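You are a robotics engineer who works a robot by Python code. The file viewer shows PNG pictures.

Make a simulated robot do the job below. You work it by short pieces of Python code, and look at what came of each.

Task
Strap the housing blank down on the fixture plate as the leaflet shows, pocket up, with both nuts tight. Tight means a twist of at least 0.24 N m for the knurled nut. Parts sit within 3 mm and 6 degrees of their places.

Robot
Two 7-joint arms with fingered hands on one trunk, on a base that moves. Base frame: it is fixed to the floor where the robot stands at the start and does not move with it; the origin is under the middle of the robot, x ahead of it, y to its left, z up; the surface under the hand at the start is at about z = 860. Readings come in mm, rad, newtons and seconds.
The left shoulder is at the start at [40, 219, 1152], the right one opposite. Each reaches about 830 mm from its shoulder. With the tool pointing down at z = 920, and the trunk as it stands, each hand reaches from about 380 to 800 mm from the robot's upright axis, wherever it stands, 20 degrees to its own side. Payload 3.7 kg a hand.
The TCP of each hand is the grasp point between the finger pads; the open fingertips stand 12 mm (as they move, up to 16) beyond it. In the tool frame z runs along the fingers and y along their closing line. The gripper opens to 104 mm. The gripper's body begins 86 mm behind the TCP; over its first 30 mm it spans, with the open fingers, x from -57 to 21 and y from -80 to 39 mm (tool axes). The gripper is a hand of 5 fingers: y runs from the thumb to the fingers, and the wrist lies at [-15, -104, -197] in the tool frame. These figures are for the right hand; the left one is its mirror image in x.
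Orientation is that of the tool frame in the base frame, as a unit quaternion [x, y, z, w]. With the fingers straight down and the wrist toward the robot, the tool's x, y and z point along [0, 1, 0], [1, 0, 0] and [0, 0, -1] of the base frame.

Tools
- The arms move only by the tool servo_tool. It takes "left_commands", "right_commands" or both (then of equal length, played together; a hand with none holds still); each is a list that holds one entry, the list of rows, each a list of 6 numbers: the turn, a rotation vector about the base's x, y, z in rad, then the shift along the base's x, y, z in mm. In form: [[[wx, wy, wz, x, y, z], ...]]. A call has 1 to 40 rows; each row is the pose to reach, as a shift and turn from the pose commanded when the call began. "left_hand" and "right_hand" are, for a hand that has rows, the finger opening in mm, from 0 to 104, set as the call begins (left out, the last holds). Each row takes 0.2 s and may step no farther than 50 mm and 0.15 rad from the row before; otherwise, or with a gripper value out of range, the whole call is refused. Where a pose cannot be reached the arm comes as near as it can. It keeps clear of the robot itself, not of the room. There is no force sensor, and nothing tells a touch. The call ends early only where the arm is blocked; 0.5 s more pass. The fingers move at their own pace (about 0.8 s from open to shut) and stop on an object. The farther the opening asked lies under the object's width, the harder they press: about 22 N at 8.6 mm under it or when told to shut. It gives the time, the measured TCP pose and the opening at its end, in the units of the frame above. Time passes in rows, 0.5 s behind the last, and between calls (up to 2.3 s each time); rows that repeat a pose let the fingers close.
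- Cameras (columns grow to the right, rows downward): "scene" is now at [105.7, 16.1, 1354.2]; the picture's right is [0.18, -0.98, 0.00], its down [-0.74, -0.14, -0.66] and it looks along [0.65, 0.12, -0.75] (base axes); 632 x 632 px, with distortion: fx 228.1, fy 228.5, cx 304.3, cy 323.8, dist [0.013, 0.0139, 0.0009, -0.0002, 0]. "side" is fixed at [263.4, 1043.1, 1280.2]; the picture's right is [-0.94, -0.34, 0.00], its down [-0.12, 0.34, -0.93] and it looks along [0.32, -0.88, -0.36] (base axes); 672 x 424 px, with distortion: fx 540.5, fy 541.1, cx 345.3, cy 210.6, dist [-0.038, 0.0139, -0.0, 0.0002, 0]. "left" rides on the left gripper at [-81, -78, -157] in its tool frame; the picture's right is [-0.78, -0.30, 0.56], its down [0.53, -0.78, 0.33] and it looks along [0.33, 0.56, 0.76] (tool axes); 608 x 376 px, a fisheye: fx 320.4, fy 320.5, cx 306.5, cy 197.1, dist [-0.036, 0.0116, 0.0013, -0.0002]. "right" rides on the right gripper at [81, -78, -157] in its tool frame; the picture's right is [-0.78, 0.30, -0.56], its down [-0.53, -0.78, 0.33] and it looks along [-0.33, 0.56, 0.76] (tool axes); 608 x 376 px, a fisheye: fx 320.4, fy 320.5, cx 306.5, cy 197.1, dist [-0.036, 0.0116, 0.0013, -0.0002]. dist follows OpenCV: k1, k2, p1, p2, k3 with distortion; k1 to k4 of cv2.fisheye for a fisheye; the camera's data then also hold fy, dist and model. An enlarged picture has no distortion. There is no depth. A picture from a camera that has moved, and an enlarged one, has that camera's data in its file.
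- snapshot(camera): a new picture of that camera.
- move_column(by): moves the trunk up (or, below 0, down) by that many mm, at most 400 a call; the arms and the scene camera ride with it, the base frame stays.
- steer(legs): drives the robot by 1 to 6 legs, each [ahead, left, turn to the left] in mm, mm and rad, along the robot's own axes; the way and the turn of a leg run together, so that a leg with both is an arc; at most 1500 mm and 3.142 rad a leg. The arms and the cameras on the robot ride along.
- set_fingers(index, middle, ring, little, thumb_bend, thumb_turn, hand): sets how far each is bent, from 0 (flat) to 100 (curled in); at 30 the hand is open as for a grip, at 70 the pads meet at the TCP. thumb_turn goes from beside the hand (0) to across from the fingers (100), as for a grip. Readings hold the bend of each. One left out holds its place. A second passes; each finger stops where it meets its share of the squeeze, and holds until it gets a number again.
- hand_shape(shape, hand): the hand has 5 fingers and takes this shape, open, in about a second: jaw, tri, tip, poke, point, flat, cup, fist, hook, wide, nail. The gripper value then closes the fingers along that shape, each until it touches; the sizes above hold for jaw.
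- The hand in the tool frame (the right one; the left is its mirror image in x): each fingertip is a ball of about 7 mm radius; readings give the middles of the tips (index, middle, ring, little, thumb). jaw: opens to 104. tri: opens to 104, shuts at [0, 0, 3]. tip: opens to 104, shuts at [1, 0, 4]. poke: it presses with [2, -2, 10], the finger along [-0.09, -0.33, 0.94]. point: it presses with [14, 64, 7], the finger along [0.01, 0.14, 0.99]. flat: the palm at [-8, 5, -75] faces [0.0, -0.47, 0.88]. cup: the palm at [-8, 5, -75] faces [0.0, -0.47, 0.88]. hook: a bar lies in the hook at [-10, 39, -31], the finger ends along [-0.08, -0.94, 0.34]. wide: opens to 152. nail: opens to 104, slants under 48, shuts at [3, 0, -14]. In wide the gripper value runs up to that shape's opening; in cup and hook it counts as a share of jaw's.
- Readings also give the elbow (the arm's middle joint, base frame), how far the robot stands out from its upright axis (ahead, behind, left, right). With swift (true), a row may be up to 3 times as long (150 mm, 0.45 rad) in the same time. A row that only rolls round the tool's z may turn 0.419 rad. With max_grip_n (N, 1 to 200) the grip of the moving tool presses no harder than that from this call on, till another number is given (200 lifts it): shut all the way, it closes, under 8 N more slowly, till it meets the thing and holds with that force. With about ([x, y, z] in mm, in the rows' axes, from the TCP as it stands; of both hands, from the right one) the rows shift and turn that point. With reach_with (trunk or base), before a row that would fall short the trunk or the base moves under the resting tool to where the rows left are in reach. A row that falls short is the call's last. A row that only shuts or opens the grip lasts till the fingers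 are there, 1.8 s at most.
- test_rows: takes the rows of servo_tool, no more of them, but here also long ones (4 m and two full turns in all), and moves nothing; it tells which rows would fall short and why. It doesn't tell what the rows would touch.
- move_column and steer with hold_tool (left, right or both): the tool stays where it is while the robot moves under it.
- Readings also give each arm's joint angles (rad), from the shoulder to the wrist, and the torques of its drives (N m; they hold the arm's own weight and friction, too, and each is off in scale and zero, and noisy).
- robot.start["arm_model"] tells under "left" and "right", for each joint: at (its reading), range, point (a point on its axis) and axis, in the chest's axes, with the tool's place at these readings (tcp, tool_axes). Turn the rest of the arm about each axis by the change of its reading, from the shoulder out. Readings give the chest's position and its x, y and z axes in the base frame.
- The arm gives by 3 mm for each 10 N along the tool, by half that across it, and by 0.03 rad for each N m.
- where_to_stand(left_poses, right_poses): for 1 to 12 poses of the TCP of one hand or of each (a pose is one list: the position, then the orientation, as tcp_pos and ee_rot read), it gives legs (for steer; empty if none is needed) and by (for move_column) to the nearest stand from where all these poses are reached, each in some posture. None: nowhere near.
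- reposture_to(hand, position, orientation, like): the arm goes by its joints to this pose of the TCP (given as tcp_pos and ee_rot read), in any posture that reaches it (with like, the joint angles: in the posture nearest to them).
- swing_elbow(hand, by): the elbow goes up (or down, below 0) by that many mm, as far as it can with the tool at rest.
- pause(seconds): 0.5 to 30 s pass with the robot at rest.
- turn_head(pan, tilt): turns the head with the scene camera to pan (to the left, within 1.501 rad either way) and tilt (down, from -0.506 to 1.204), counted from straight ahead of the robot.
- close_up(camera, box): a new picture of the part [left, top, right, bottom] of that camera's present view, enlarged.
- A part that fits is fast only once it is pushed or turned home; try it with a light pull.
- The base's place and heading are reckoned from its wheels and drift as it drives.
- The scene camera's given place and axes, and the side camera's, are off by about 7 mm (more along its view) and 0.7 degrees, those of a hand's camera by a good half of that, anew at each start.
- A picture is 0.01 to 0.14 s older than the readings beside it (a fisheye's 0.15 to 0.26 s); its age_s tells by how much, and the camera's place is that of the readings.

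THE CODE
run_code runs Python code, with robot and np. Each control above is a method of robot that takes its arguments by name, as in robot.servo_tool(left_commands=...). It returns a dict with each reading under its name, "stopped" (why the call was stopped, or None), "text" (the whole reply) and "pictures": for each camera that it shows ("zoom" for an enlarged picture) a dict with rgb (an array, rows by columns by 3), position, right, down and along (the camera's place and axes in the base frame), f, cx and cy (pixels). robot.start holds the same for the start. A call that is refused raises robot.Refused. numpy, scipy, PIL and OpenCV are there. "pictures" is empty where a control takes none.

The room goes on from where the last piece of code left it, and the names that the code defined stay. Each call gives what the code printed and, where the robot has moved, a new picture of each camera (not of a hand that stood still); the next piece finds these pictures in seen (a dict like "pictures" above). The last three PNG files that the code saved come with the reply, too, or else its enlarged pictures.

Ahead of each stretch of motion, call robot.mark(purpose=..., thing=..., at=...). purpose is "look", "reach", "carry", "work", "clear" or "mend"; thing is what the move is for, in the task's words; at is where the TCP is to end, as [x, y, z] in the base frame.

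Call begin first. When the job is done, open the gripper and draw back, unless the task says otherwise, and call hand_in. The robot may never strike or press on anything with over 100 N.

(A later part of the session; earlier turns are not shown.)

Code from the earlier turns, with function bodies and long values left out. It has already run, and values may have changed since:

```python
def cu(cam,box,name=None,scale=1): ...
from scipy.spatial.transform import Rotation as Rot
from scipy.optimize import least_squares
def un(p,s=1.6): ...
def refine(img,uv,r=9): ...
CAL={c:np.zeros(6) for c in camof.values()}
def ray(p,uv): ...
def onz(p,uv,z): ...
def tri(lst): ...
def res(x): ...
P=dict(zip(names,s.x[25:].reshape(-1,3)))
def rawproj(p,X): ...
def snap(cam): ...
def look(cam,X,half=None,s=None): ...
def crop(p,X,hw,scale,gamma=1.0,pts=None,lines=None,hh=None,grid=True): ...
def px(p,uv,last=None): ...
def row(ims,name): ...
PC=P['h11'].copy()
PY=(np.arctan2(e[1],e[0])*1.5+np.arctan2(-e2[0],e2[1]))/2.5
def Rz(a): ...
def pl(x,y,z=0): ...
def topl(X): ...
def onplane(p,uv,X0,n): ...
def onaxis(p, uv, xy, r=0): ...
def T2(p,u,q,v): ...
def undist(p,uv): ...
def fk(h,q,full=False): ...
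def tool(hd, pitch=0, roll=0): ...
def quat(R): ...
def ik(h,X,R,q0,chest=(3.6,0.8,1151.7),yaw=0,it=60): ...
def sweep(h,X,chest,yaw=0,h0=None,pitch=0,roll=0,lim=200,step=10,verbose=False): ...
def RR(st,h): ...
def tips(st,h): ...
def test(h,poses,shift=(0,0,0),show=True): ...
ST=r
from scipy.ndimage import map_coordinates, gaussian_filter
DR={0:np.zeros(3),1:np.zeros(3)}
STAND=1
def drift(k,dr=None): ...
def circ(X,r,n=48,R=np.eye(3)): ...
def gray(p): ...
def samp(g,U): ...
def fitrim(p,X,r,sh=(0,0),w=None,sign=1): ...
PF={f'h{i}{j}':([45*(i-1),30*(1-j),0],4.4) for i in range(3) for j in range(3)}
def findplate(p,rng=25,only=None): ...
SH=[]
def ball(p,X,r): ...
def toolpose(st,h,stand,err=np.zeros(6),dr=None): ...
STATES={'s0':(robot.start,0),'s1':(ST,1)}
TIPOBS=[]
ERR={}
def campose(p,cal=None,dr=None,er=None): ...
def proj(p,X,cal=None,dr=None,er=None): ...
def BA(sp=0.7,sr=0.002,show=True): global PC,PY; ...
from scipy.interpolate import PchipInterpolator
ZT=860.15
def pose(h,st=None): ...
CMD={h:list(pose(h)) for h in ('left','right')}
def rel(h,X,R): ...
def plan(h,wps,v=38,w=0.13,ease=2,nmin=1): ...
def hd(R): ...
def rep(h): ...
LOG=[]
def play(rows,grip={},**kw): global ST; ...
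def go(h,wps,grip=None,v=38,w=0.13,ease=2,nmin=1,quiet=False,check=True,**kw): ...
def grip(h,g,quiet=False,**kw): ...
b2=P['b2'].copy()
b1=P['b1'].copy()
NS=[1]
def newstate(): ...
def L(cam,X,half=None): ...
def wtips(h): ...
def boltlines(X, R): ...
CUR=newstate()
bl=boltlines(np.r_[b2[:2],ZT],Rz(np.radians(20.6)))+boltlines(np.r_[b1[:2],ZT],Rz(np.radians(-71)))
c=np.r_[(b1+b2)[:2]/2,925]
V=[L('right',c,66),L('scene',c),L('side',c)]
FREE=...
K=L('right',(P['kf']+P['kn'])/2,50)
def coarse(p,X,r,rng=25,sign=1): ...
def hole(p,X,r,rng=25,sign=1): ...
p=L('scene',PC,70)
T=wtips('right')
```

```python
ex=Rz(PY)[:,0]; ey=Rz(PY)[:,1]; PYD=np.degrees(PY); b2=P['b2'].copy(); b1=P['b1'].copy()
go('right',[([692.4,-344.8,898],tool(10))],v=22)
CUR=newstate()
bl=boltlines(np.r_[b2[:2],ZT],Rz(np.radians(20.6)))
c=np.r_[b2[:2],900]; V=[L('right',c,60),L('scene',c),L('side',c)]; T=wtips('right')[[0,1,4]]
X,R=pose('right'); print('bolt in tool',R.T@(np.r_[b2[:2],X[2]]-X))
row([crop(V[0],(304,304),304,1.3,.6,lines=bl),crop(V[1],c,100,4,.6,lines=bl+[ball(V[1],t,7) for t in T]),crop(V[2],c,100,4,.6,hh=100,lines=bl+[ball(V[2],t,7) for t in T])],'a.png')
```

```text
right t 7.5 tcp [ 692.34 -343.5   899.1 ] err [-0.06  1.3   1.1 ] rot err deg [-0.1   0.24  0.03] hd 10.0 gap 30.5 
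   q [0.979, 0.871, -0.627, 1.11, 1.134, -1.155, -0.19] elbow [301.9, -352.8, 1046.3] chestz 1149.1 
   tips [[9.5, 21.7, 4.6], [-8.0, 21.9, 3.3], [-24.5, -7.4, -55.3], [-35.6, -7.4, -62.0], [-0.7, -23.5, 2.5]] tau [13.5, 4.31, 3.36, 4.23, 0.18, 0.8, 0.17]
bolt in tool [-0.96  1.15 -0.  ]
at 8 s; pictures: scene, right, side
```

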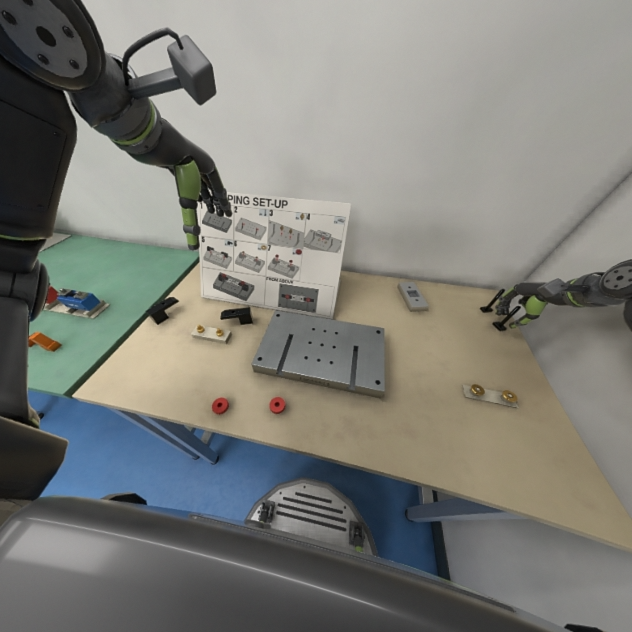

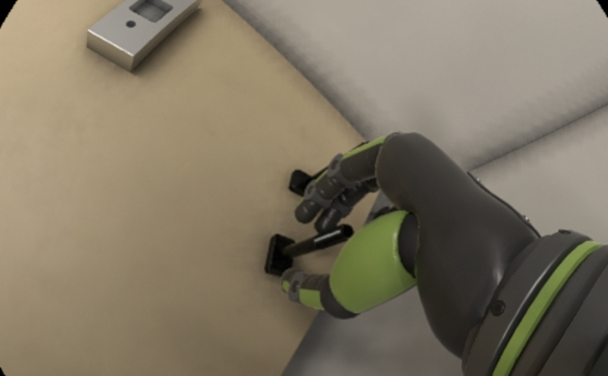

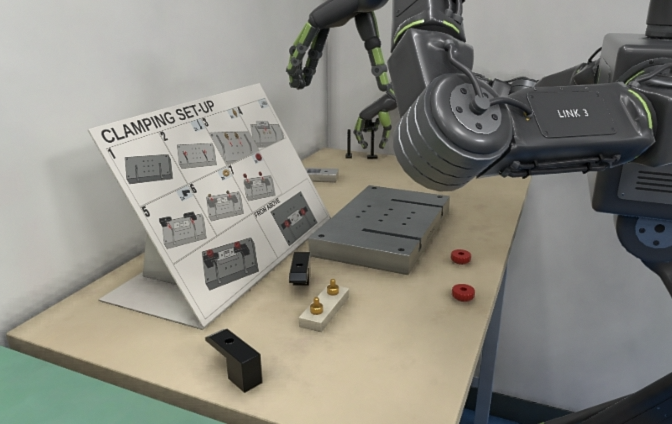

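View /workdir/runs/start0/a.png

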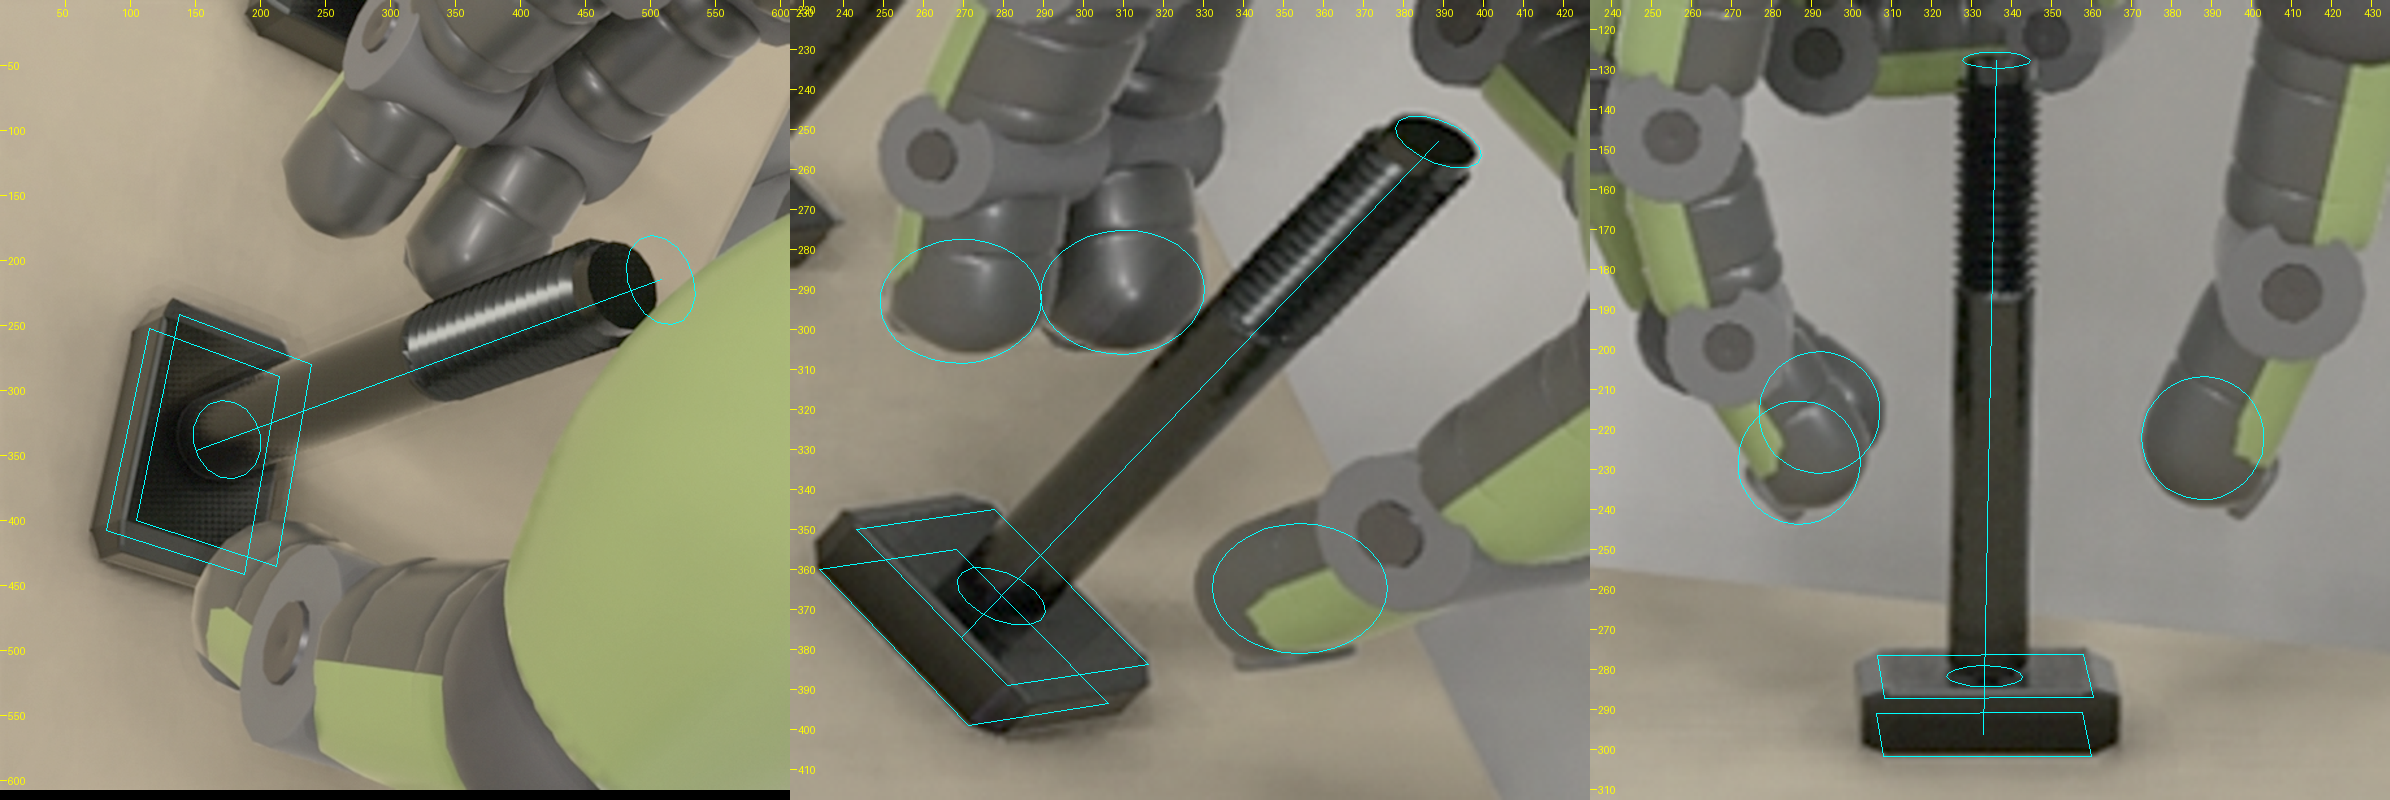

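```python
q=L('right',c,60); print(q['age_s'],V[0]['age_s'],q['position'],V[0]['position'],np.abs(q['rgb'].astype(int)-V[0]['rgb']).mean())
r=robot.pause(seconds=0.5); ST=r; rep('right'); CUR=newstate()
q2=L('right',c,60); print(q2['age_s'],q2['position'])
row([crop(q,(304,304),304,1.3,.6,lines=bl),crop(q2,(304,304),304,1.3,.6,lines=bl)],'a.png')
```

```text
0.246 0.246 [ 601.4 -274.7 1056.1] [ 601.4 -274.7 1056.1] 3.650075023084026
right t 8.0 tcp [ 692.24 -343.5   899.4 ] err [-0.16  1.3   1.4 ] rot err deg [-0.1   0.24  0.03] hd 10.0 gap 30.5 
   q [0.979, 0.871, -0.627, 1.11, 1.134, -1.155, -0.19] elbow [305.1, -356.0, 1042.9] chestz 1149.1 
   tips [[9.5, 21.7, 4.6], [-8.0, 21.9, 3.3], [-24.5, -7.4, -55.3], [-35.6, -7.4, -62.0], [-0.7, -23.5, 2.5]] tau [13.63, 4.29, 3.45, 4.4, 0.17, 0.69, 0.19]
0.223 [ 601.3 -274.7 1056.4]
at 8 s; pictures: scene, side, a.png
```

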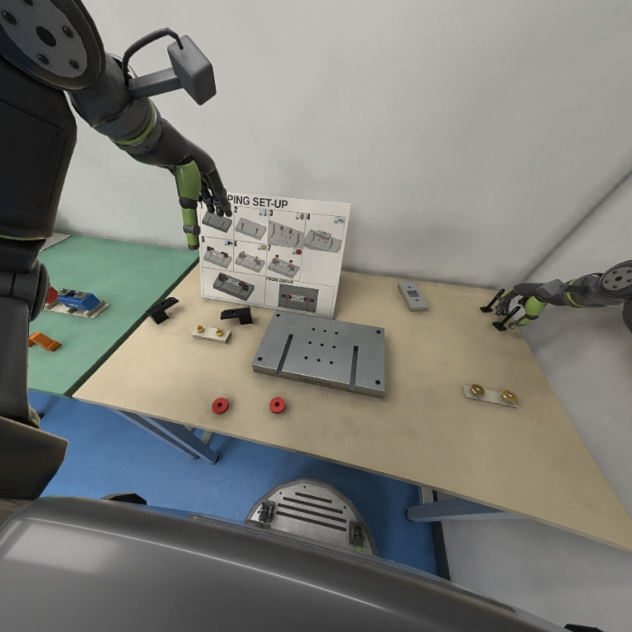

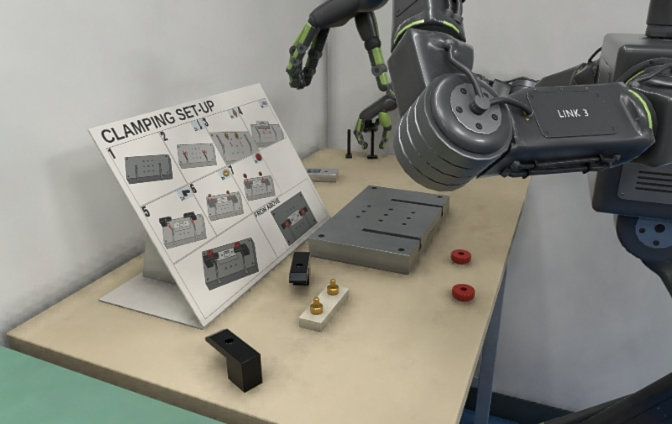

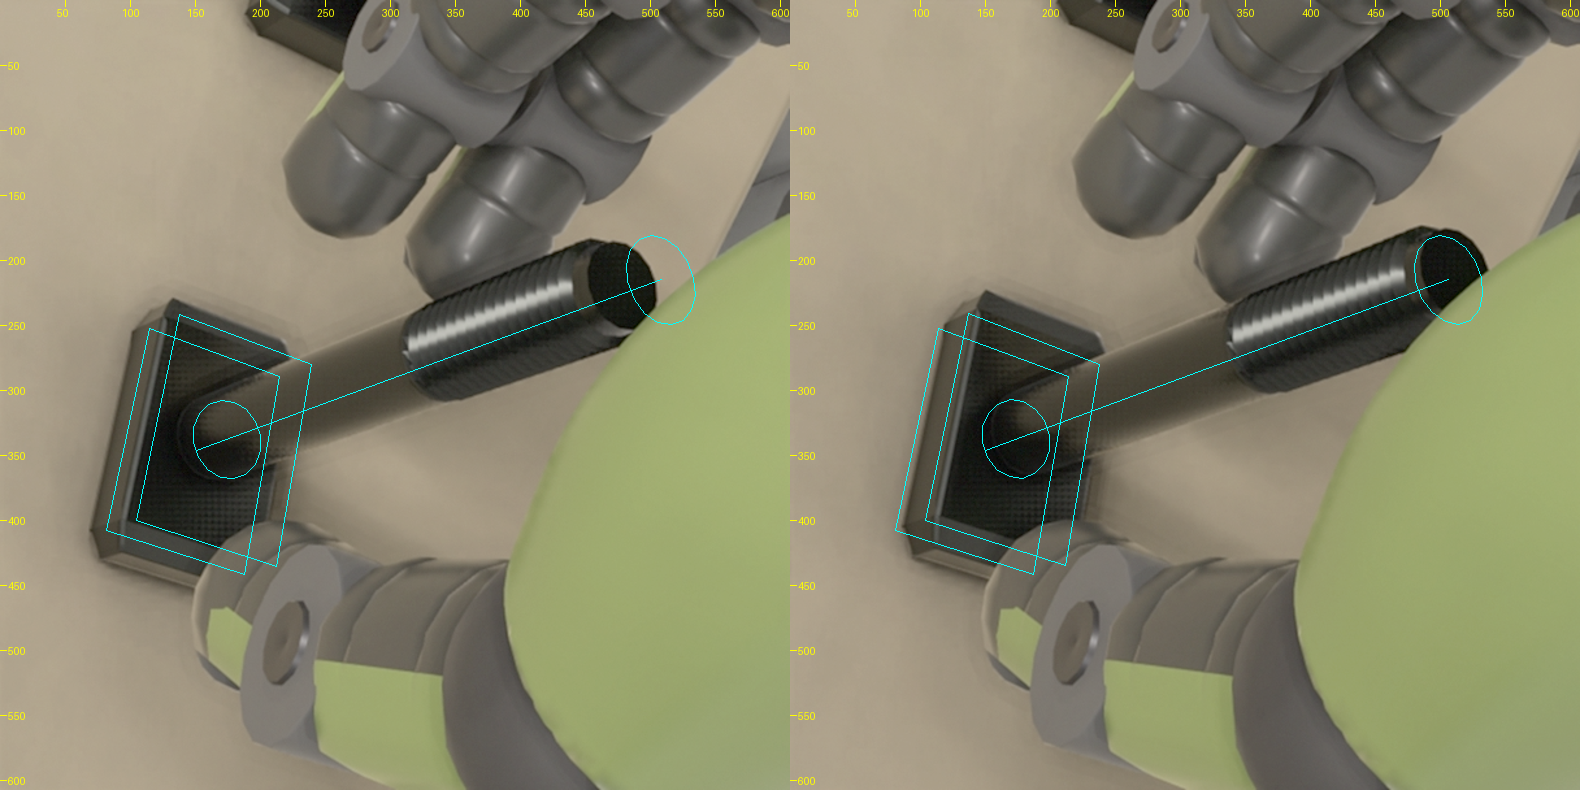

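```python
FREE=[f for f in FREE if not (f[0]['st']=='s2' and f[0]['cam']=='right')]
FREE.append((q2,'b2',px(q2,(1454-790,273))))
K=L('right',P['kn'],40); u,e,m,dr=hole(K,P['kn'],4.6); print(u-proj(K,P['kn']),e,m,dr); FREE.append((K,'kn',u))
BA(show=False); print(CAL['right'][:3],np.degrees(CAL['right'][3:]),PC,P['b2'],P['b1'],ERR[(CUR,'right')][:3])
ex=Rz(PY)[:,0]; ey=Rz(PY)[:,1]; PYD=np.degrees(PY)
grip('right',0)
CUR=newstate(); V=[L('right',c,60),L('scene',c),L('side',c)]
row([crop(V[0],(304,304),304,1.1,.6,lines=bl),crop(V[1],c,100,3.3,.6,lines=bl),crop(V[2],c,70,3.3,.6,hh=100,lines=bl)],'a.png')
```

```text
[9.05 1.69] 0.09051734155581859 23.85260937785918 -0.08555959944384904
[-1.4   4.   -8.02] [-0.24 -0.16  0.21] [517.13 130.57 896.3 ] [ 693.45 -343.73  939.97] [ 758.17 -331.42  940.02] [-0.58  0.24 -0.59]
right t 9.9 tcp [ 692.1  -343.37  899.3 ] err [-0.3   1.43  1.3 ] rot err deg [-0.1   0.24  0.04] hd 10.0 gap 2.8 
   q [0.979, 0.871, -0.627, 1.11, 1.134, -1.155, -0.19] elbow [300.8, -355.5, 1044.3] chestz 1149.1 
   tips [[8.4, 1.9, 1.5], [-10.0, 2.3, 0.7], [-25.1, -7.1, -59.9], [-35.9, -7.1, -66.4], [1.0, -1.4, 0.2]] tau [13.5, 4.11, 3.07, 4.3, 0.23, 0.73, 0.24]
at 10 s; pictures: scene, right, side, a.png
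```

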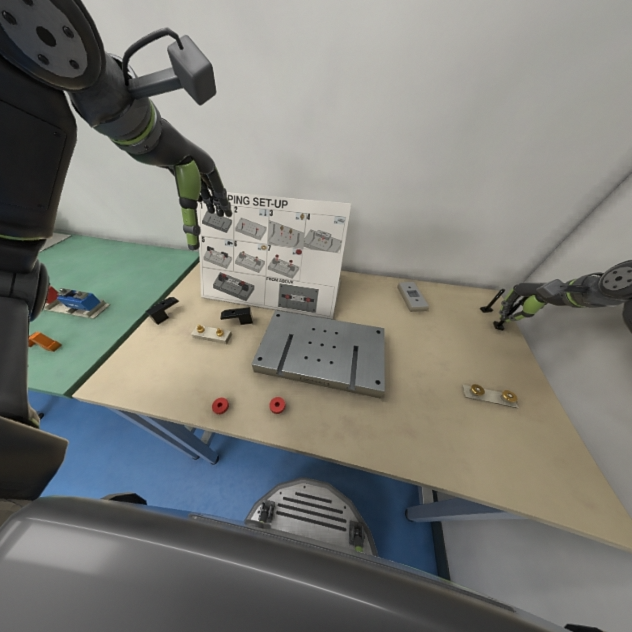

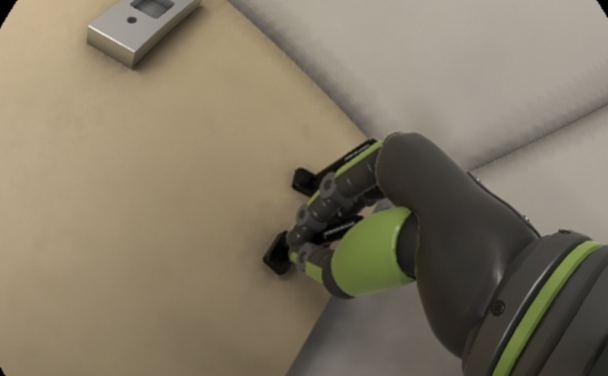

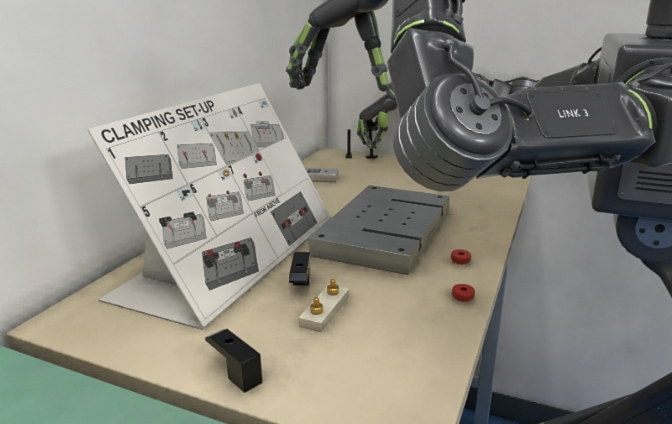

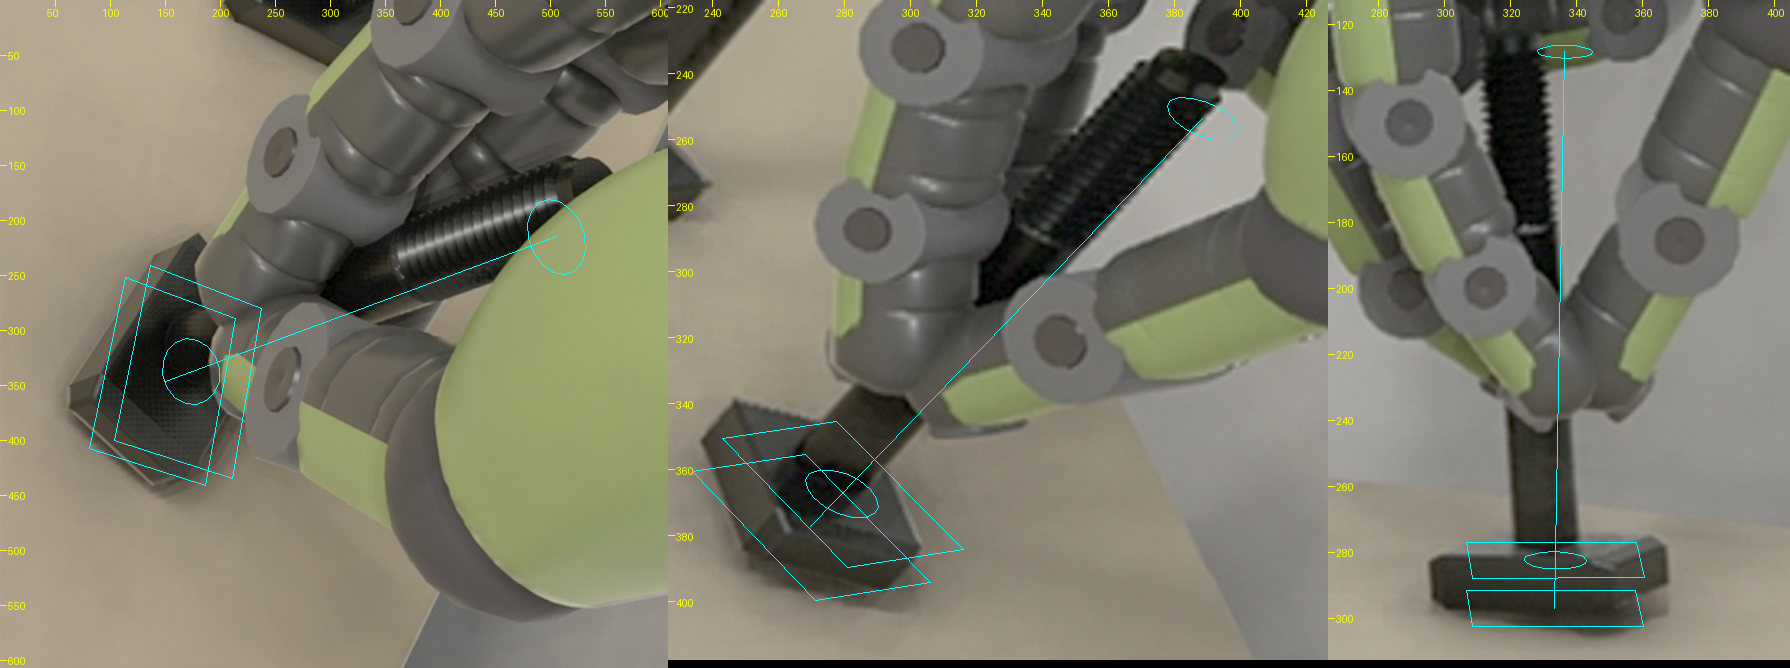

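```python
from scipy.spatial import ConvexHull
from matplotlib.path import Path as MPath
```

```text
Traceback (most recent call last):
  File "code26", line 3, in <module>
    from matplotlib.path import Path as MPath
ModuleNotFoundError: No module named 'matplotlib'
at 10 s; pictures: none, as the robot has not moved
```

```python
from scipy.spatial import ConvexHull
def cyl(r,z0,z1,n=40,r1=None): return np.r_[circ([0,0,z0],r,n)[:-1],circ([0,0,z1],r if r1 is None else r1,n)[:-1]]
def box(x0,x1,y0,y1,z0,z1): return np.array([[x,y,z] for x in (x0,x1) for y in (y0,y1) for z in (z0,z1)],float)
BOLT=[np.r_[box(-12,12,-9,9,0,7),box(-15,15,-7.6,7.6,1.4,5.6)],cyl(4.4,7,53),cyl(4.65,53,77),cyl(3.85,77,79.7)]
def hulls(p,parts,X,R):
    out=[]
    for V_ in parts:
        U=proj(p,X+V_@R.T); h=ConvexHull(U); out.append((U,h))
    return out
def silh(p,parts,X,R,step=3):
    H=hulls(p,parts,X,R); S=[];N=[]
    for i,(U,h) in enumerate(H):
        v=h.vertices; a=U[v];b=U[np.roll(v,-1)]; l=np.linalg.norm(b-a,axis=1); cl=np.r_[0,np.cumsum(l)]
        s=np.arange(step/2,cl[-1],step); k=np.searchsorted(cl,s)-1; t=((s-cl[k])/l[k])[:,None]
        Q=parts[i][v[k]]*(1-t)+parts[i][np.roll(v,-1)[k]]*t; d=(b-a)[k]/l[k][:,None]; n=np.c_[d[:,1],-d[:,0]]
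        u=proj(p,X+Q@R.T); ok=np.ones(len(u),bool)
        for j,(U2,h2) in enumerate(H):
            if j!=i: ok&=((u+n*1.5)@h2.equations[:,:2].T+h2.equations[:,2]).max(1)>1.0
        Hh,W=p['rgb'].shape[:2]; ok&=(u[:,0]>4)&(u[:,0]<W-5)&(u[:,1]>4)&(u[:,1]<Hh-5)
        S.append(Q[ok]);N.append(n[ok])
    return np.concatenate(S),np.concatenate(N)
def feat(p,kind):
    if kind not in p:
        a=p['rgb'].astype(float); r,g,b=a[...,0],a[...,1],a[...,2]
        f={'dark':-40*np.log(a.mean(2)+12),'gold':(r+g-2*b)/(r+g+b+30)*200,'red':(r-g)/(r+g+30)*200,'grey':-(r+g-2*b)/(r+g+b+30)*400,'lum':a.mean(2)}[kind]
        p[kind]=gaussian_filter(f,0.8)
    return p[kind]
def fitpose(views,parts,X,R,kind='dark',ws=(3,2,1.2,.8,.6),dof=(1,1,1,1,1,1),thr=8,show=True,prior=(5,5,5,.15,.15,.4)):
    X=np.array(X,float);X0=X.copy();R0=R.copy(); dof=np.array(dof,bool)
    for wmm in ws:
        D=[]
        for p in views:
            o,Rc=campose(p); mm=((X-o)@Rc[:,2])/p['f']; Q,N=silh(p,parts,X,R,max(2,.8/mm)); U=proj(p,X+Q@R.T); g=feat(p,p.get('kind',kind))
            w=max(wmm/mm,1.5); s=np.arange(-w,w+.01,.25); W=U[:,None]+N[:,None]*s[None,:,None]; dl=max(1.0,.15/mm)
            G=samp(g,W-N[:,None]*dl)-samp(g,W+N[:,None]*dl)
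            if p.get('kind',kind)=='lum': G=np.abs(G)
            k=(G*np.exp(-(s/w)**2*.5)).argmax(1); m=G[np.arange(len(k)),k]; ok=(m>p.get('thr',thr))&(k>0)&(k<len(s)-1)
            if 'mask' in p: ok&=p['mask'](U,Q)
            Wt=np.clip(G-.6*m[:,None],0,None)*(np.abs(s[None]-s[k][:,None])<2.5*dl)+1e-9; off=(Wt*s).sum(1)/Wt.sum(1)
            D.append((p,Q[ok],N[ok],(U+N*off[:,None])[ok],mm,len(ok)))
        def get(x):
            y=np.zeros(6);y[dof]=x; return X+y[:3],Rot.from_rotvec(y[3:]).as_matrix()@R
        def res(x,parts_=False):
            X_,R_=get(x); r=[((proj(p,X_+Q@R_.T)-T)*N).sum(1)*mm/.15 for p,Q,N,T,mm,_ in D]
            if parts_: return r
            return np.concatenate(r+[np.r_[X_-X0,Rot.from_matrix(R_@R0.T).as_rotvec()]/prior])
        s=least_squares(res,np.zeros(dof.sum()),loss='cauchy',f_scale=max(1,wmm*2),x_scale=np.array([1,1,1,.02,.02,.05])[dof]); r=res(s.x,True); X,R=get(s.x)
    if show: print('fit',X,'tilt',np.degrees(R[:2,2]),'hd %.1f'%np.degrees(np.arctan2(R[1,0],R[0,0])),[(d[0]['cam'],len(a),d[5],round(float(np.median(np.abs(a)))*.15,2) if len(a) else None) for d,a in zip(D,r)])
    return X,R
def outl(p,parts,X,R): return [X+V_[np.r_[h.vertices,h.vertices[0]]]@R.T for V_,(U,h) in zip(parts,hulls(p,parts,X,R))]
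def show(views,parts,X,R,c,hw,name='a.png',gamma=.6,size=600,extra=[]):
    ims=[]
    for p in views:
        o,Rc=campose(p); h=int(hw*p['f']/((np.array(c)-o)@Rc[:,2])); ims.append(crop(p,c,h,size/2/h,gamma,lines=(outl(p,parts,X,R) if parts else [])+extra))
    row(ims,name)
R0=Rot.from_rotvec([0,np.radians(4),0]).as_matrix()@Rz(np.radians(-5))
Xb,Rb=fitpose(V,BOLT,[694,-343,862],R0,ws=(4,3,2,1.5,1,.6))
show(V,BOLT,Xb,Rb,c,52)
```

```text
fit [ 693.34 -340.25  862.77] tilt [ 5.46 -2.84] hd -9.7 [('right', 49, 239, 0.32), ('scene', 188, 251, 0.09), ('side', 145, 234, 0.23)]
at 10 s; pictures: a.png
```

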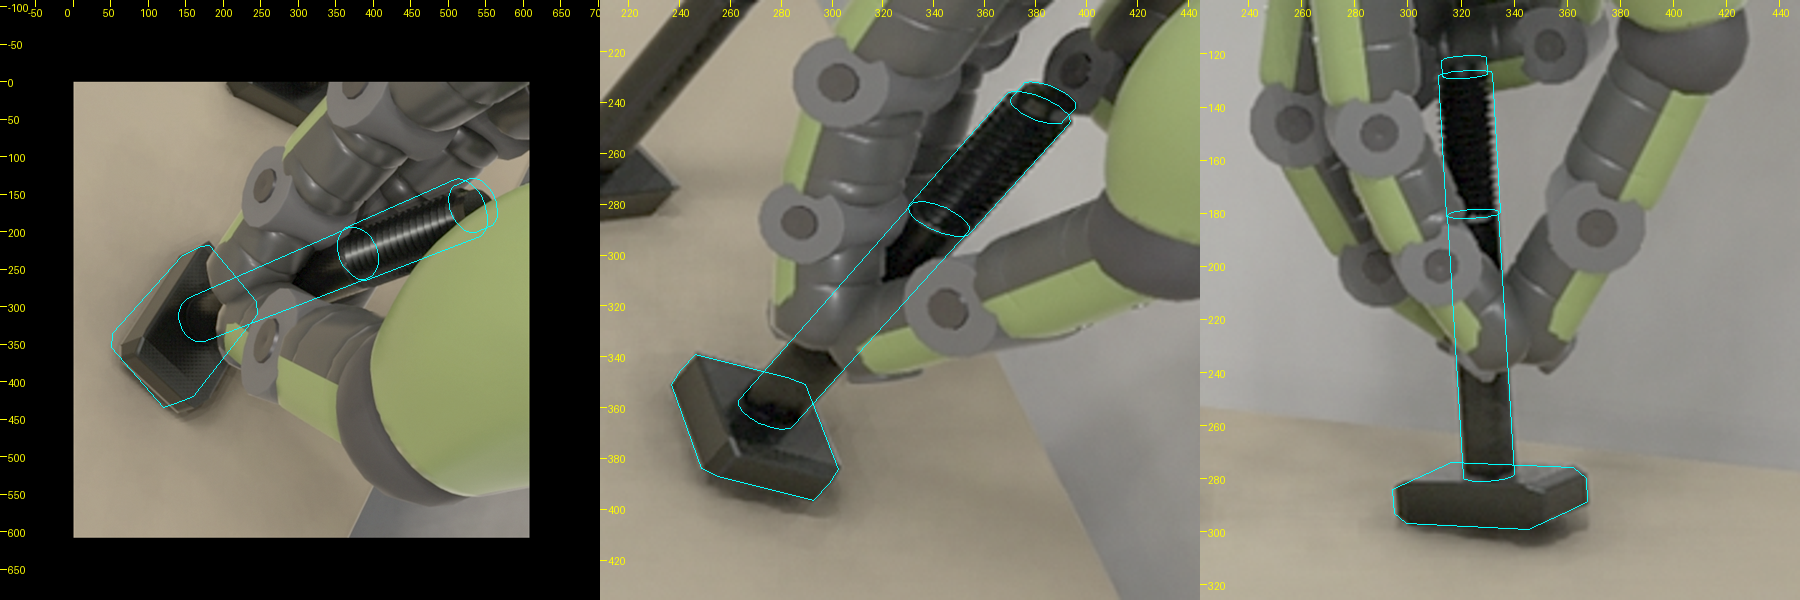

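```python
def inhand(h,Xo,Ro):
    X,R=pose(h); return R.T@(Xo-X),R.T@Ro
def toolfor(G,Xo,Ro):
    R=Ro@G[1].T; return np.array(Xo)-R@G[0],R
def objnow(h,G):
    X,R=pose(h); return X+R@G[0],R@G[1]
def settle(h=None):
    global ST,CUR
    ST=robot.pause(seconds=0.5); CUR=newstate()
Gb=inhand('right',Xb,Rb); print(Gb[0],np.degrees(Rot.from_matrix(Gb[1]).as_rotvec()))
hand0=V[0]; hc=c.copy()
Xt,Rt=toolfor(Gb,pl(-117,-82,-20.5),Rz(PY)); print(Xt,hd(Rt))
robot.mark(purpose="carry",thing="first T-bolt",at=Xt.tolist())
go('right',[([688,-335,945],None),([620,-215,975],Rt),([455,0,968],Rt),(Xt+[0,0,30],Rt),(Xt,Rt)],v=36)
settle(); rep('right')
Xo,Ro=objnow('right',Gb); c=Xo+[0,0,25]
V=[L('right',c,60),L('scene',c),L('side',c)]
PP=[L('right',PC,110),L('scene',PC,70),L('side',PC,60)]
for p in PP: d=findplate(p,8); print(p['cam'],{n:(u-proj(p,pl(*PF[n][0]))).round(1).tolist() for n,u in d.items()})
def slotlines(s):
    y=82*s; return [[pl(-90,y+a,b) for a,b in [(-5.5,0),(-5.5,-13.2),(-10,-13.2),(-10,-21.8),(10,-21.8),(10,-13.2),(5.5,-13.2),(5.5,0)]],[pl(-90,y-5.5,0),pl(16,y-5.5,0),pl(16,y+5.5,0),pl(-90,y+5.5,0)]]
show(V,BOLT,Xo,Ro,c+[8,0,0],45,extra=slotlines(-1))
```

```text
[ 2.89  1.92 36.52] [-100.16 -142.51   -2.44]
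[392.33  51.57 912.15] 17.588656577688713
right hand would fall short: row 16, 17, 18, 19 (row 16: joint 4 at its end (1 is at the shoulder); short by 18.0 mm and 0.0 rad; the last pose is in reach with the trunk moved by 50.0 mm; with reach_with the robot looks for a place from which the rows are in reach)
right fingertips at the last pose, as now bent (base frame): [[392.0, 62.0, 910.0], [398.0, 44.0, 912.0], [387.0, 30.0, 973.0], [389.0, 19.0, 980.0], [391.0, 54.0, 912.0]]
Traceback (most recent call last):
  File "code28", line 15, in <module>
    go('right',[([688,-335,945],None),([620,-215,975],Rt),([455,0,968],Rt),(Xt+[0,0,30],Rt),(Xt,Rt)],v=36)
    ~~^^^^^^^^^^^^^^^^^^^^^^^^^^^^^^^^^^^^^^^^^^^^^^^^^^^^^^^^^^^^^^^^^^^^^^^^^^^^^^^^^^^^^^^^^^^^^^^^^^^^
  File "code20", line 40, in go
    if 'every row is in reach' not in t['text']: print(t['text']); raise RuntimeError('reach')
                                                                   ^^^^^^^^^^^^^^^^^^^^^^^^^^^
RuntimeError: reach
at 10 s; pictures: scene, side
```

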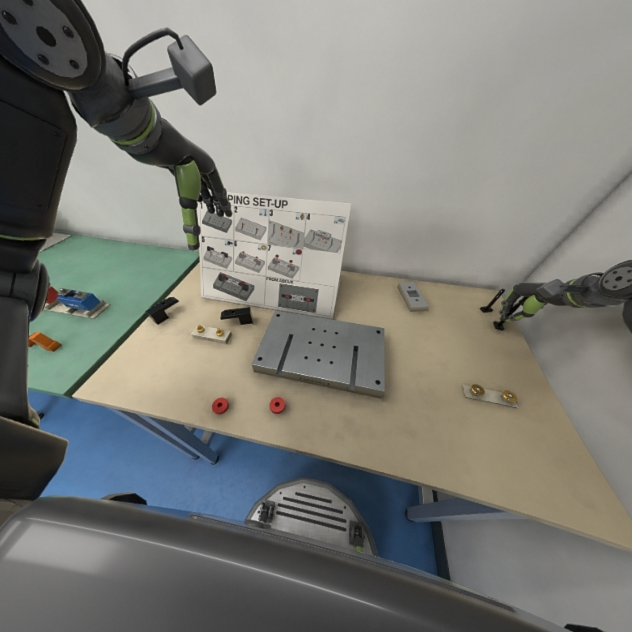

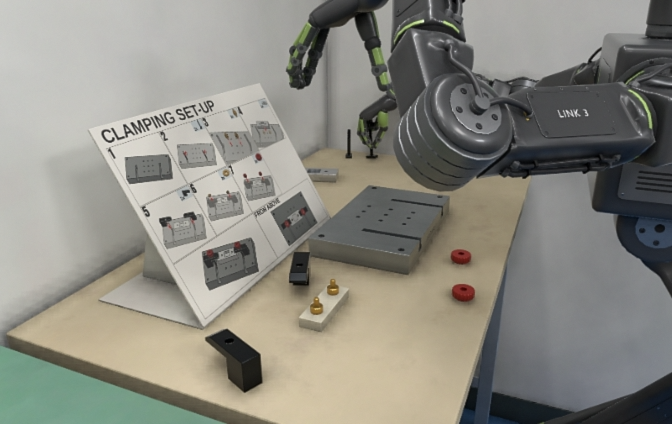

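```python
def tst(h,wps,shift=(0,0,0),**k):
    rows=plan(h,[(np.array(X,float)-np.array(shift),R) for X,R in wps],**k)
    if len(rows)>40: rows=rows[::-1][::int(np.ceil(len(rows)/40))][::-1]
    t=robot.test_rows(**{h+'_commands':[[rel(h,X,R) for X,R in rows]]}); print(len(rows),t['text'].split('\n')[0])
Xt,Rt=toolfor(Gb,pl(-115,82,-20.5),Rz(PY)); Xe,_=toolfor(Gb,pl(1,82,-20.5),Rz(PY)); print(Xt,hd(Rt))
tst('right',[([688,-335,945],None),([620,-200,975],Rt),([465,120,965],Rt),(Xt+[0,0,30],Rt),(Xt,Rt),(Xe,Rt)])
for h_ in (40,54,70):
    R=tool(h_); tst('right',[([688,-335,945],None),([620,-200,975],tool(20)),([455,0,965],R),(pl(-117,-82,40),R),(pl(-117,-82,16),R),(pl(0,-82,16),R)])
```

```text
[401.1  215.35 912.15] 17.588656577688713
24 every row is in reach
21 every row is in reach
21 every row is in reach
21 every row is in reach
at 10 s; pictures: scene, side
```

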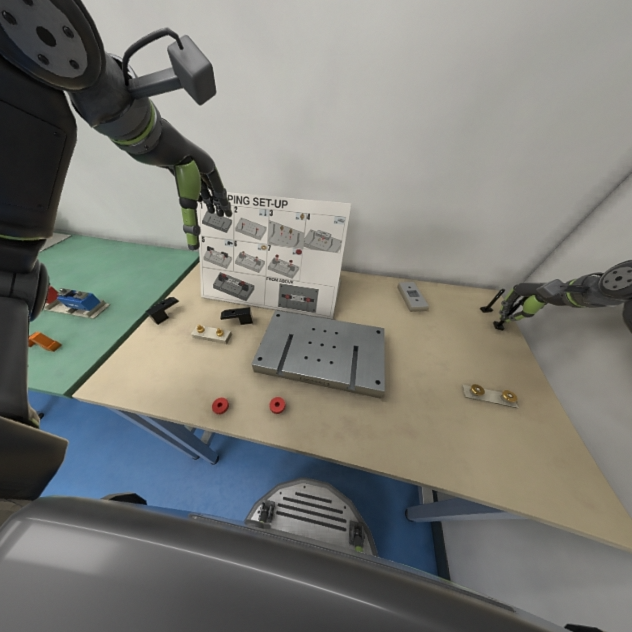

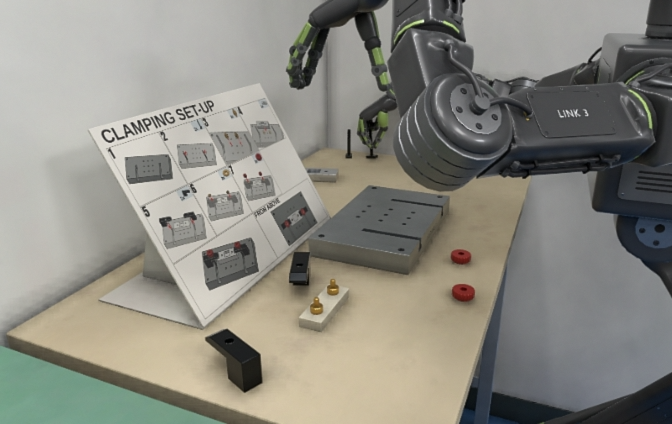

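```python
def slotlines(s):
    y=82*s; return [[pl(-90,y+a,b) for a,b in [(-5.5,0),(-5.5,-13.2),(-10,-13.2),(-10,-21.8),(10,-21.8),(10,-13.2),(5.5,-13.2),(5.5,0)]],[pl(-90,y-5.5,0),pl(16,y-5.5,0),pl(16,y+5.5,0),pl(-90,y+5.5,0)]]
robot.mark(purpose="carry",thing="first T-bolt",at=Xt.tolist())
go('right',[([688,-335,945],None),([620,-200,975],Rt),([465,120,968],Rt),(Xt+[0,0,32],Rt),(Xt,Rt)],v=36,quiet=True)
settle(); rep('right')
Xo,Ro=objnow('right',Gb); c=Xo+[0,0,25]
V=[L('right',c,60),L('scene',c),L('side',c)]
PP=[L('right',PC,110),L('scene',PC,70),L('side',PC,60)]
for p in PP: d=findplate(p,8); print(p['cam'],{n:(u-proj(p,pl(*PF[n][0]))).round(1).tolist() for n,u in d.items()})
show(V,BOLT,Xo,Ro,c+[8,0,0],45,extra=slotlines(1))
```

```text
!!!! stopped in row 6 (right hand): the arm was blocked; the commanded pose is now the measured one time_s: 11.5
left_tcp_pos: [527.8, 341.5, 1170.5]
left_ee_rot: [0.707, 0.707, -0.002, 0.001]
left_finger_gap: 103.6
left_shape: jaw
left_bend: [30.0, 30.0, 30.0, 30.0, 30.0, 97.0]
left_fingertips: [[-5.6, 58.3, 2.0], [11.3, 58.9, 5.0], [27.8, 59.9, 0.1], [42.5, 57.4, -19.1], [0.1, -59.7, 1.5]]
left_joint angles: [1.557, 0.829, -0.731, 1.943, 1.257, -2.002, 0.857]
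left_joint torques: [15.87, -0.79, 2.59, -1.39, -1.07, 0.49, 0.07]
left_elbow: [338.9, 542.0, 1164.5]
right_tcp_pos: [664.8, -281.9, 964.0]
right_ee_rot: [0.619, 0.785, 0.005, 0.022]
right_finger_gap: 0.0
right_shape: tri
right_bend: [71.0, 73.0, 100.0, 100.0, 76.0, 100.0]
right_fingertips: [[9.6, 2.6, 3.5], [-9.3, 0.3, 0.3], [-24.9, -4.2, -66.5], [-36.8, -5.4, -70.3], [2.9, 4.8, -2.2]]
right_joint angles: [0.983, 0.942, -0.613, 1.442, 1.117, -1.276, 0.007]
right_joint torques: [11.97, 4.14, 4.07, 3.58, 0.04, 0.68, 0.14]
right_elbow: [289.1, -371.2, 1059.1]
right joints allow a turn about the tool's z of: [2.443, -1.222]
trunk travel left (down, up): [-387.0, 84.0]
robot x, y, heading: [74.4, 98.7, -0.002]
stands out: [635.0, 352.0, 527.0, 539.0]
chest position: [77.4, 101.6, 1149.2]
chest axes: [[1.0, 0.001, -0.0019], [-0.001, 1.0, -0.0029], [0.0019, 0.0029, 1.0]]
head pan, tilt: [0.185, 0.845]
stopped in row 6 (right hand): the arm was blocked; the commanded pose is now the measured one
right t 12.0 tcp [ 665.34 -282.19  964.  ] err [ 264.24 -497.55   51.85] rot err deg [ 1.41  3.12 -3.88] hd 13.6 gap 0.0 
   q [0.983, 0.941, -0.613, 1.44, 1.117, -1.278, 0.007] elbow [289.1, -371.2, 1059.1] chestz 1149.1 
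   tips [[11.2, 0.0, 3.1], [-7.5, -0.7, 0.9], [-24.9, -4.2, -66.5], [-36.8, -5.4, -70.3], [2.2, 4.5, -0.6]] tau [11.82, 3.61, 4.07, 3.53, -0.05, 0.67, 0.14]
Traceback (most recent call last):
  File "code30", line 9, in <module>
    PP=[L('right',PC,110),L('scene',PC,70),L('side',PC,60)]
        ~^^^^^^^^^^^^^^^^
  File "code21", line 6, in L
    p=look(cam,X,half); p['st']=CUR; p['stand']=STAND; return p
  File "code7", line 20, in look
    p=cu(cam,np.round(b)); p['cam']=cam; return p
  File "code2", line 3, in cu
    r=robot.close_up(camera=cam,box=[int(b) for b in box]); p=r['pictures']['zoom']
Refused: the box must be [left, top, right, bottom]
at 12 s; pictures: scene, right, left, side, 142_zoom.png, 144_zoom.png, 146_zoom.png
```

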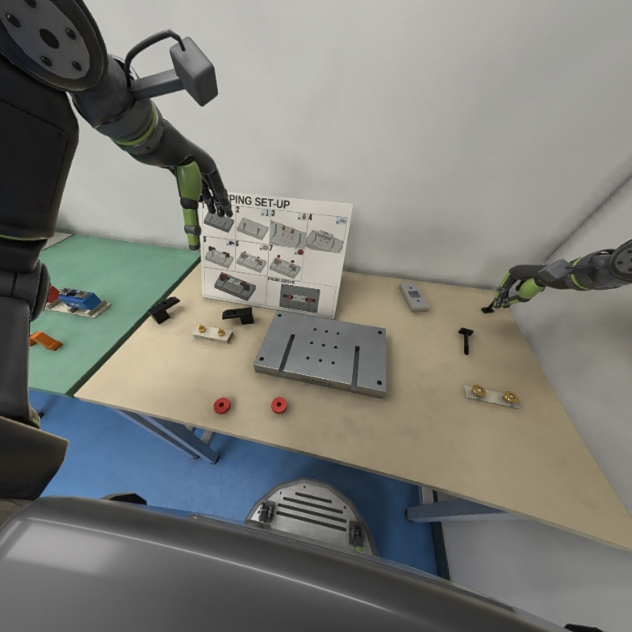

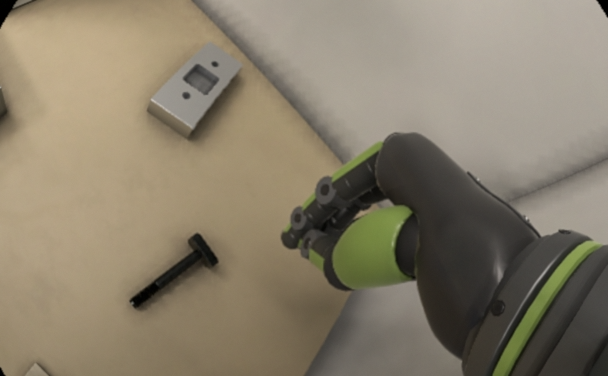

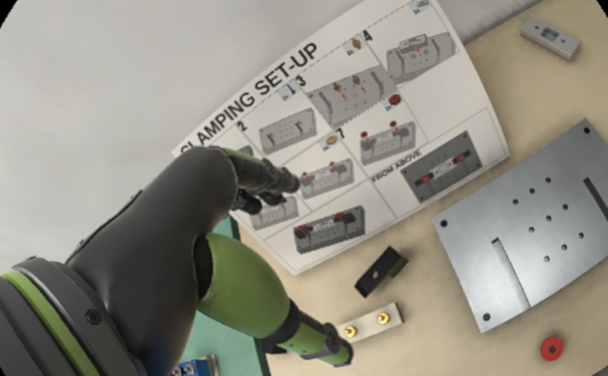

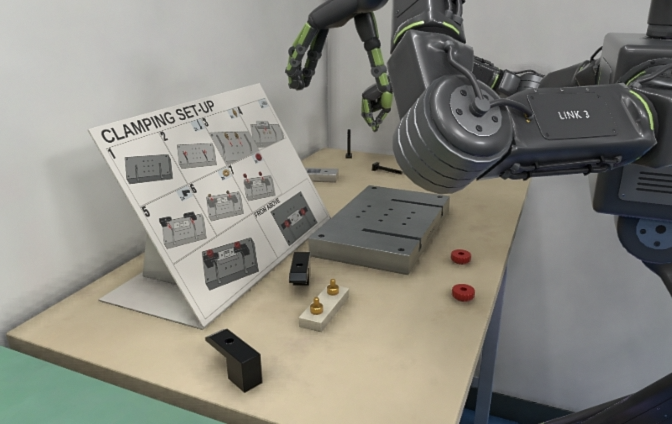

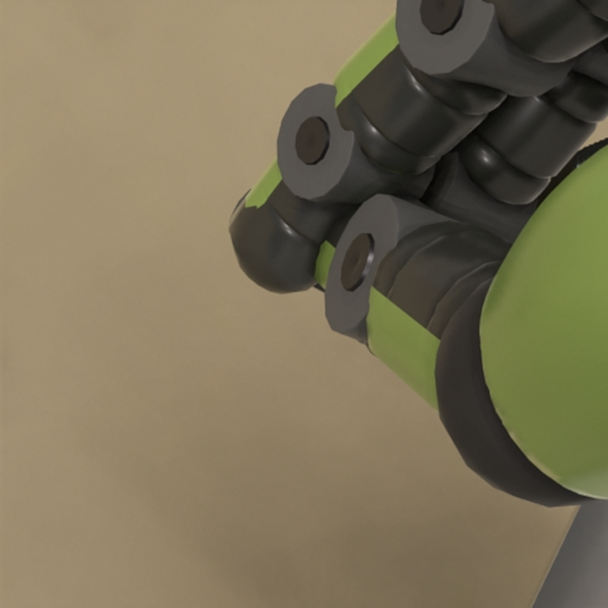

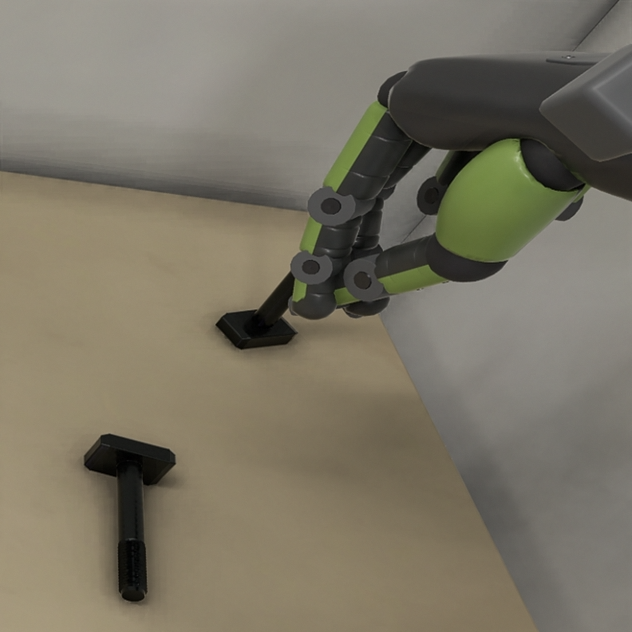

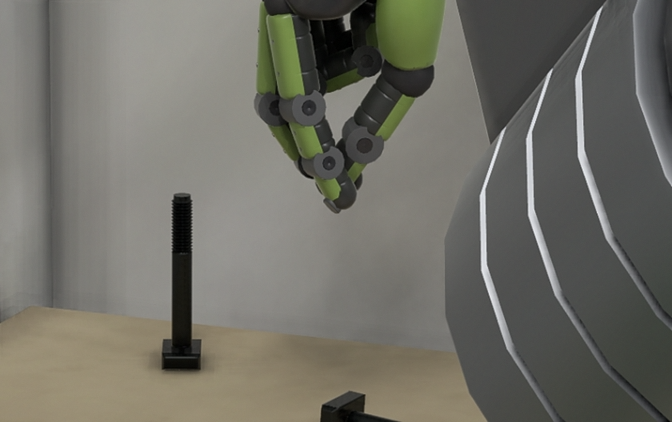

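```python
def play(rows,grip={},**kw):
    global ST
    n=max(len(v) for v in rows.values()); a={}
    for h,v in rows.items():
        v=v+[v[-1]]*(n-len(v)); a[h+'_commands']=[[rel(h,X,R) for X,R in v]]
        if grip.get(h) is not None: a[h+'_hand']=float(grip[h])
    r=robot.servo_tool(**a,**kw); ST=r
    for h,v in rows.items(): CMD[h]=[np.array(v[-1][0]),v[-1][1]]
    LOG.append((r,{h:(CMD[h][0].copy(),CMD[h][1].copy()) for h in CMD}))
    if r['stopped'] or 'short' in r['text']:
        print('!!!!',r['stopped'],r['text'])
        for h in rows: CMD[h]=list(pose(h))
        raise RuntimeError('stopped')
    return r
def drive(ahead,left,turn=0,**k):
    global ST,STAND,CUR
    r=robot.steer(legs=[[ahead,left,turn]],**k); ST=r
    if r['stopped']: print('!!!!',r['text'])
    DR[STAND+1]=DR[STAND].copy(); STAND+=1
def sync():
    for h in CMD: CMD[h]=list(pose(h))
robot.mark(purpose="mend",thing="dropped T-bolt",at=[620,-240,870])
drive(-50,80)
ST=robot.hand_shape(shape='tip',hand='right'); CUR=newstate(); sync(); print(ST['text'])
```

```text
time_s: 14.7
left_tcp_pos: [477.3, 417.8, 1171.6]
left_ee_rot: [0.706, 0.708, -0.001, -0.001]
left_finger_gap: 103.8
left_shape: jaw
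left_bend: [30.0, 30.0, 30.0, 30.0, 30.0, 97.0]
left_fingertips: [[-5.6, 58.3, 2.0], [11.3, 58.9, 5.0], [27.8, 59.9, 0.1], [42.5, 57.4, -19.1], [0.1, -59.7, 1.5]]
left_joint angles: [1.557, 0.833, -0.73, 1.943, 1.257, -2.0, 0.855]
left_joint torques: [16.17, -0.3, 2.87, -1.12, -0.92, 0.37, 0.13]
left_elbow: [288.4, 625.0, 1160.2]
right_tcp_pos: [617.3, -203.8, 962.3]
right_ee_rot: [0.619, 0.785, 0.005, 0.022]
right_finger_gap: 94.1
right_shape: tip
right_bend: [31.0, 92.0, 98.0, 99.0, 33.0, 98.0]
right_fingertips: [[1.8, 58.1, 2.8], [-8.0, -5.0, -45.3], [-25.4, -7.0, -59.1], [-36.5, -7.4, -65.8], [0.3, -55.0, 3.2]]
right_joint angles: [0.983, 0.941, -0.614, 1.442, 1.112, -1.276, 0.009]
right_joint torques: [12.39, 3.94, 4.09, 3.62, -0.05, 0.74, 0.21]
right_elbow: [237.7, -288.3, 1053.3]
trunk travel left (down, up): [-388.0, 84.0]
robot x, y, heading: [22.8, 179.4, -0.002]
stands out: [657.0, 351.0, 523.0, 542.0]
chest position: [28.0, 176.7, 1149.7]
chest axes: [[1.0, 0.0023, -0.0022], [-0.0023, 1.0, 0.0005], [0.0022, -0.0005, 1.0]]
head pan, tilt: [0.185, 0.845]
at 15 s; pictures: scene, right, left, side
```

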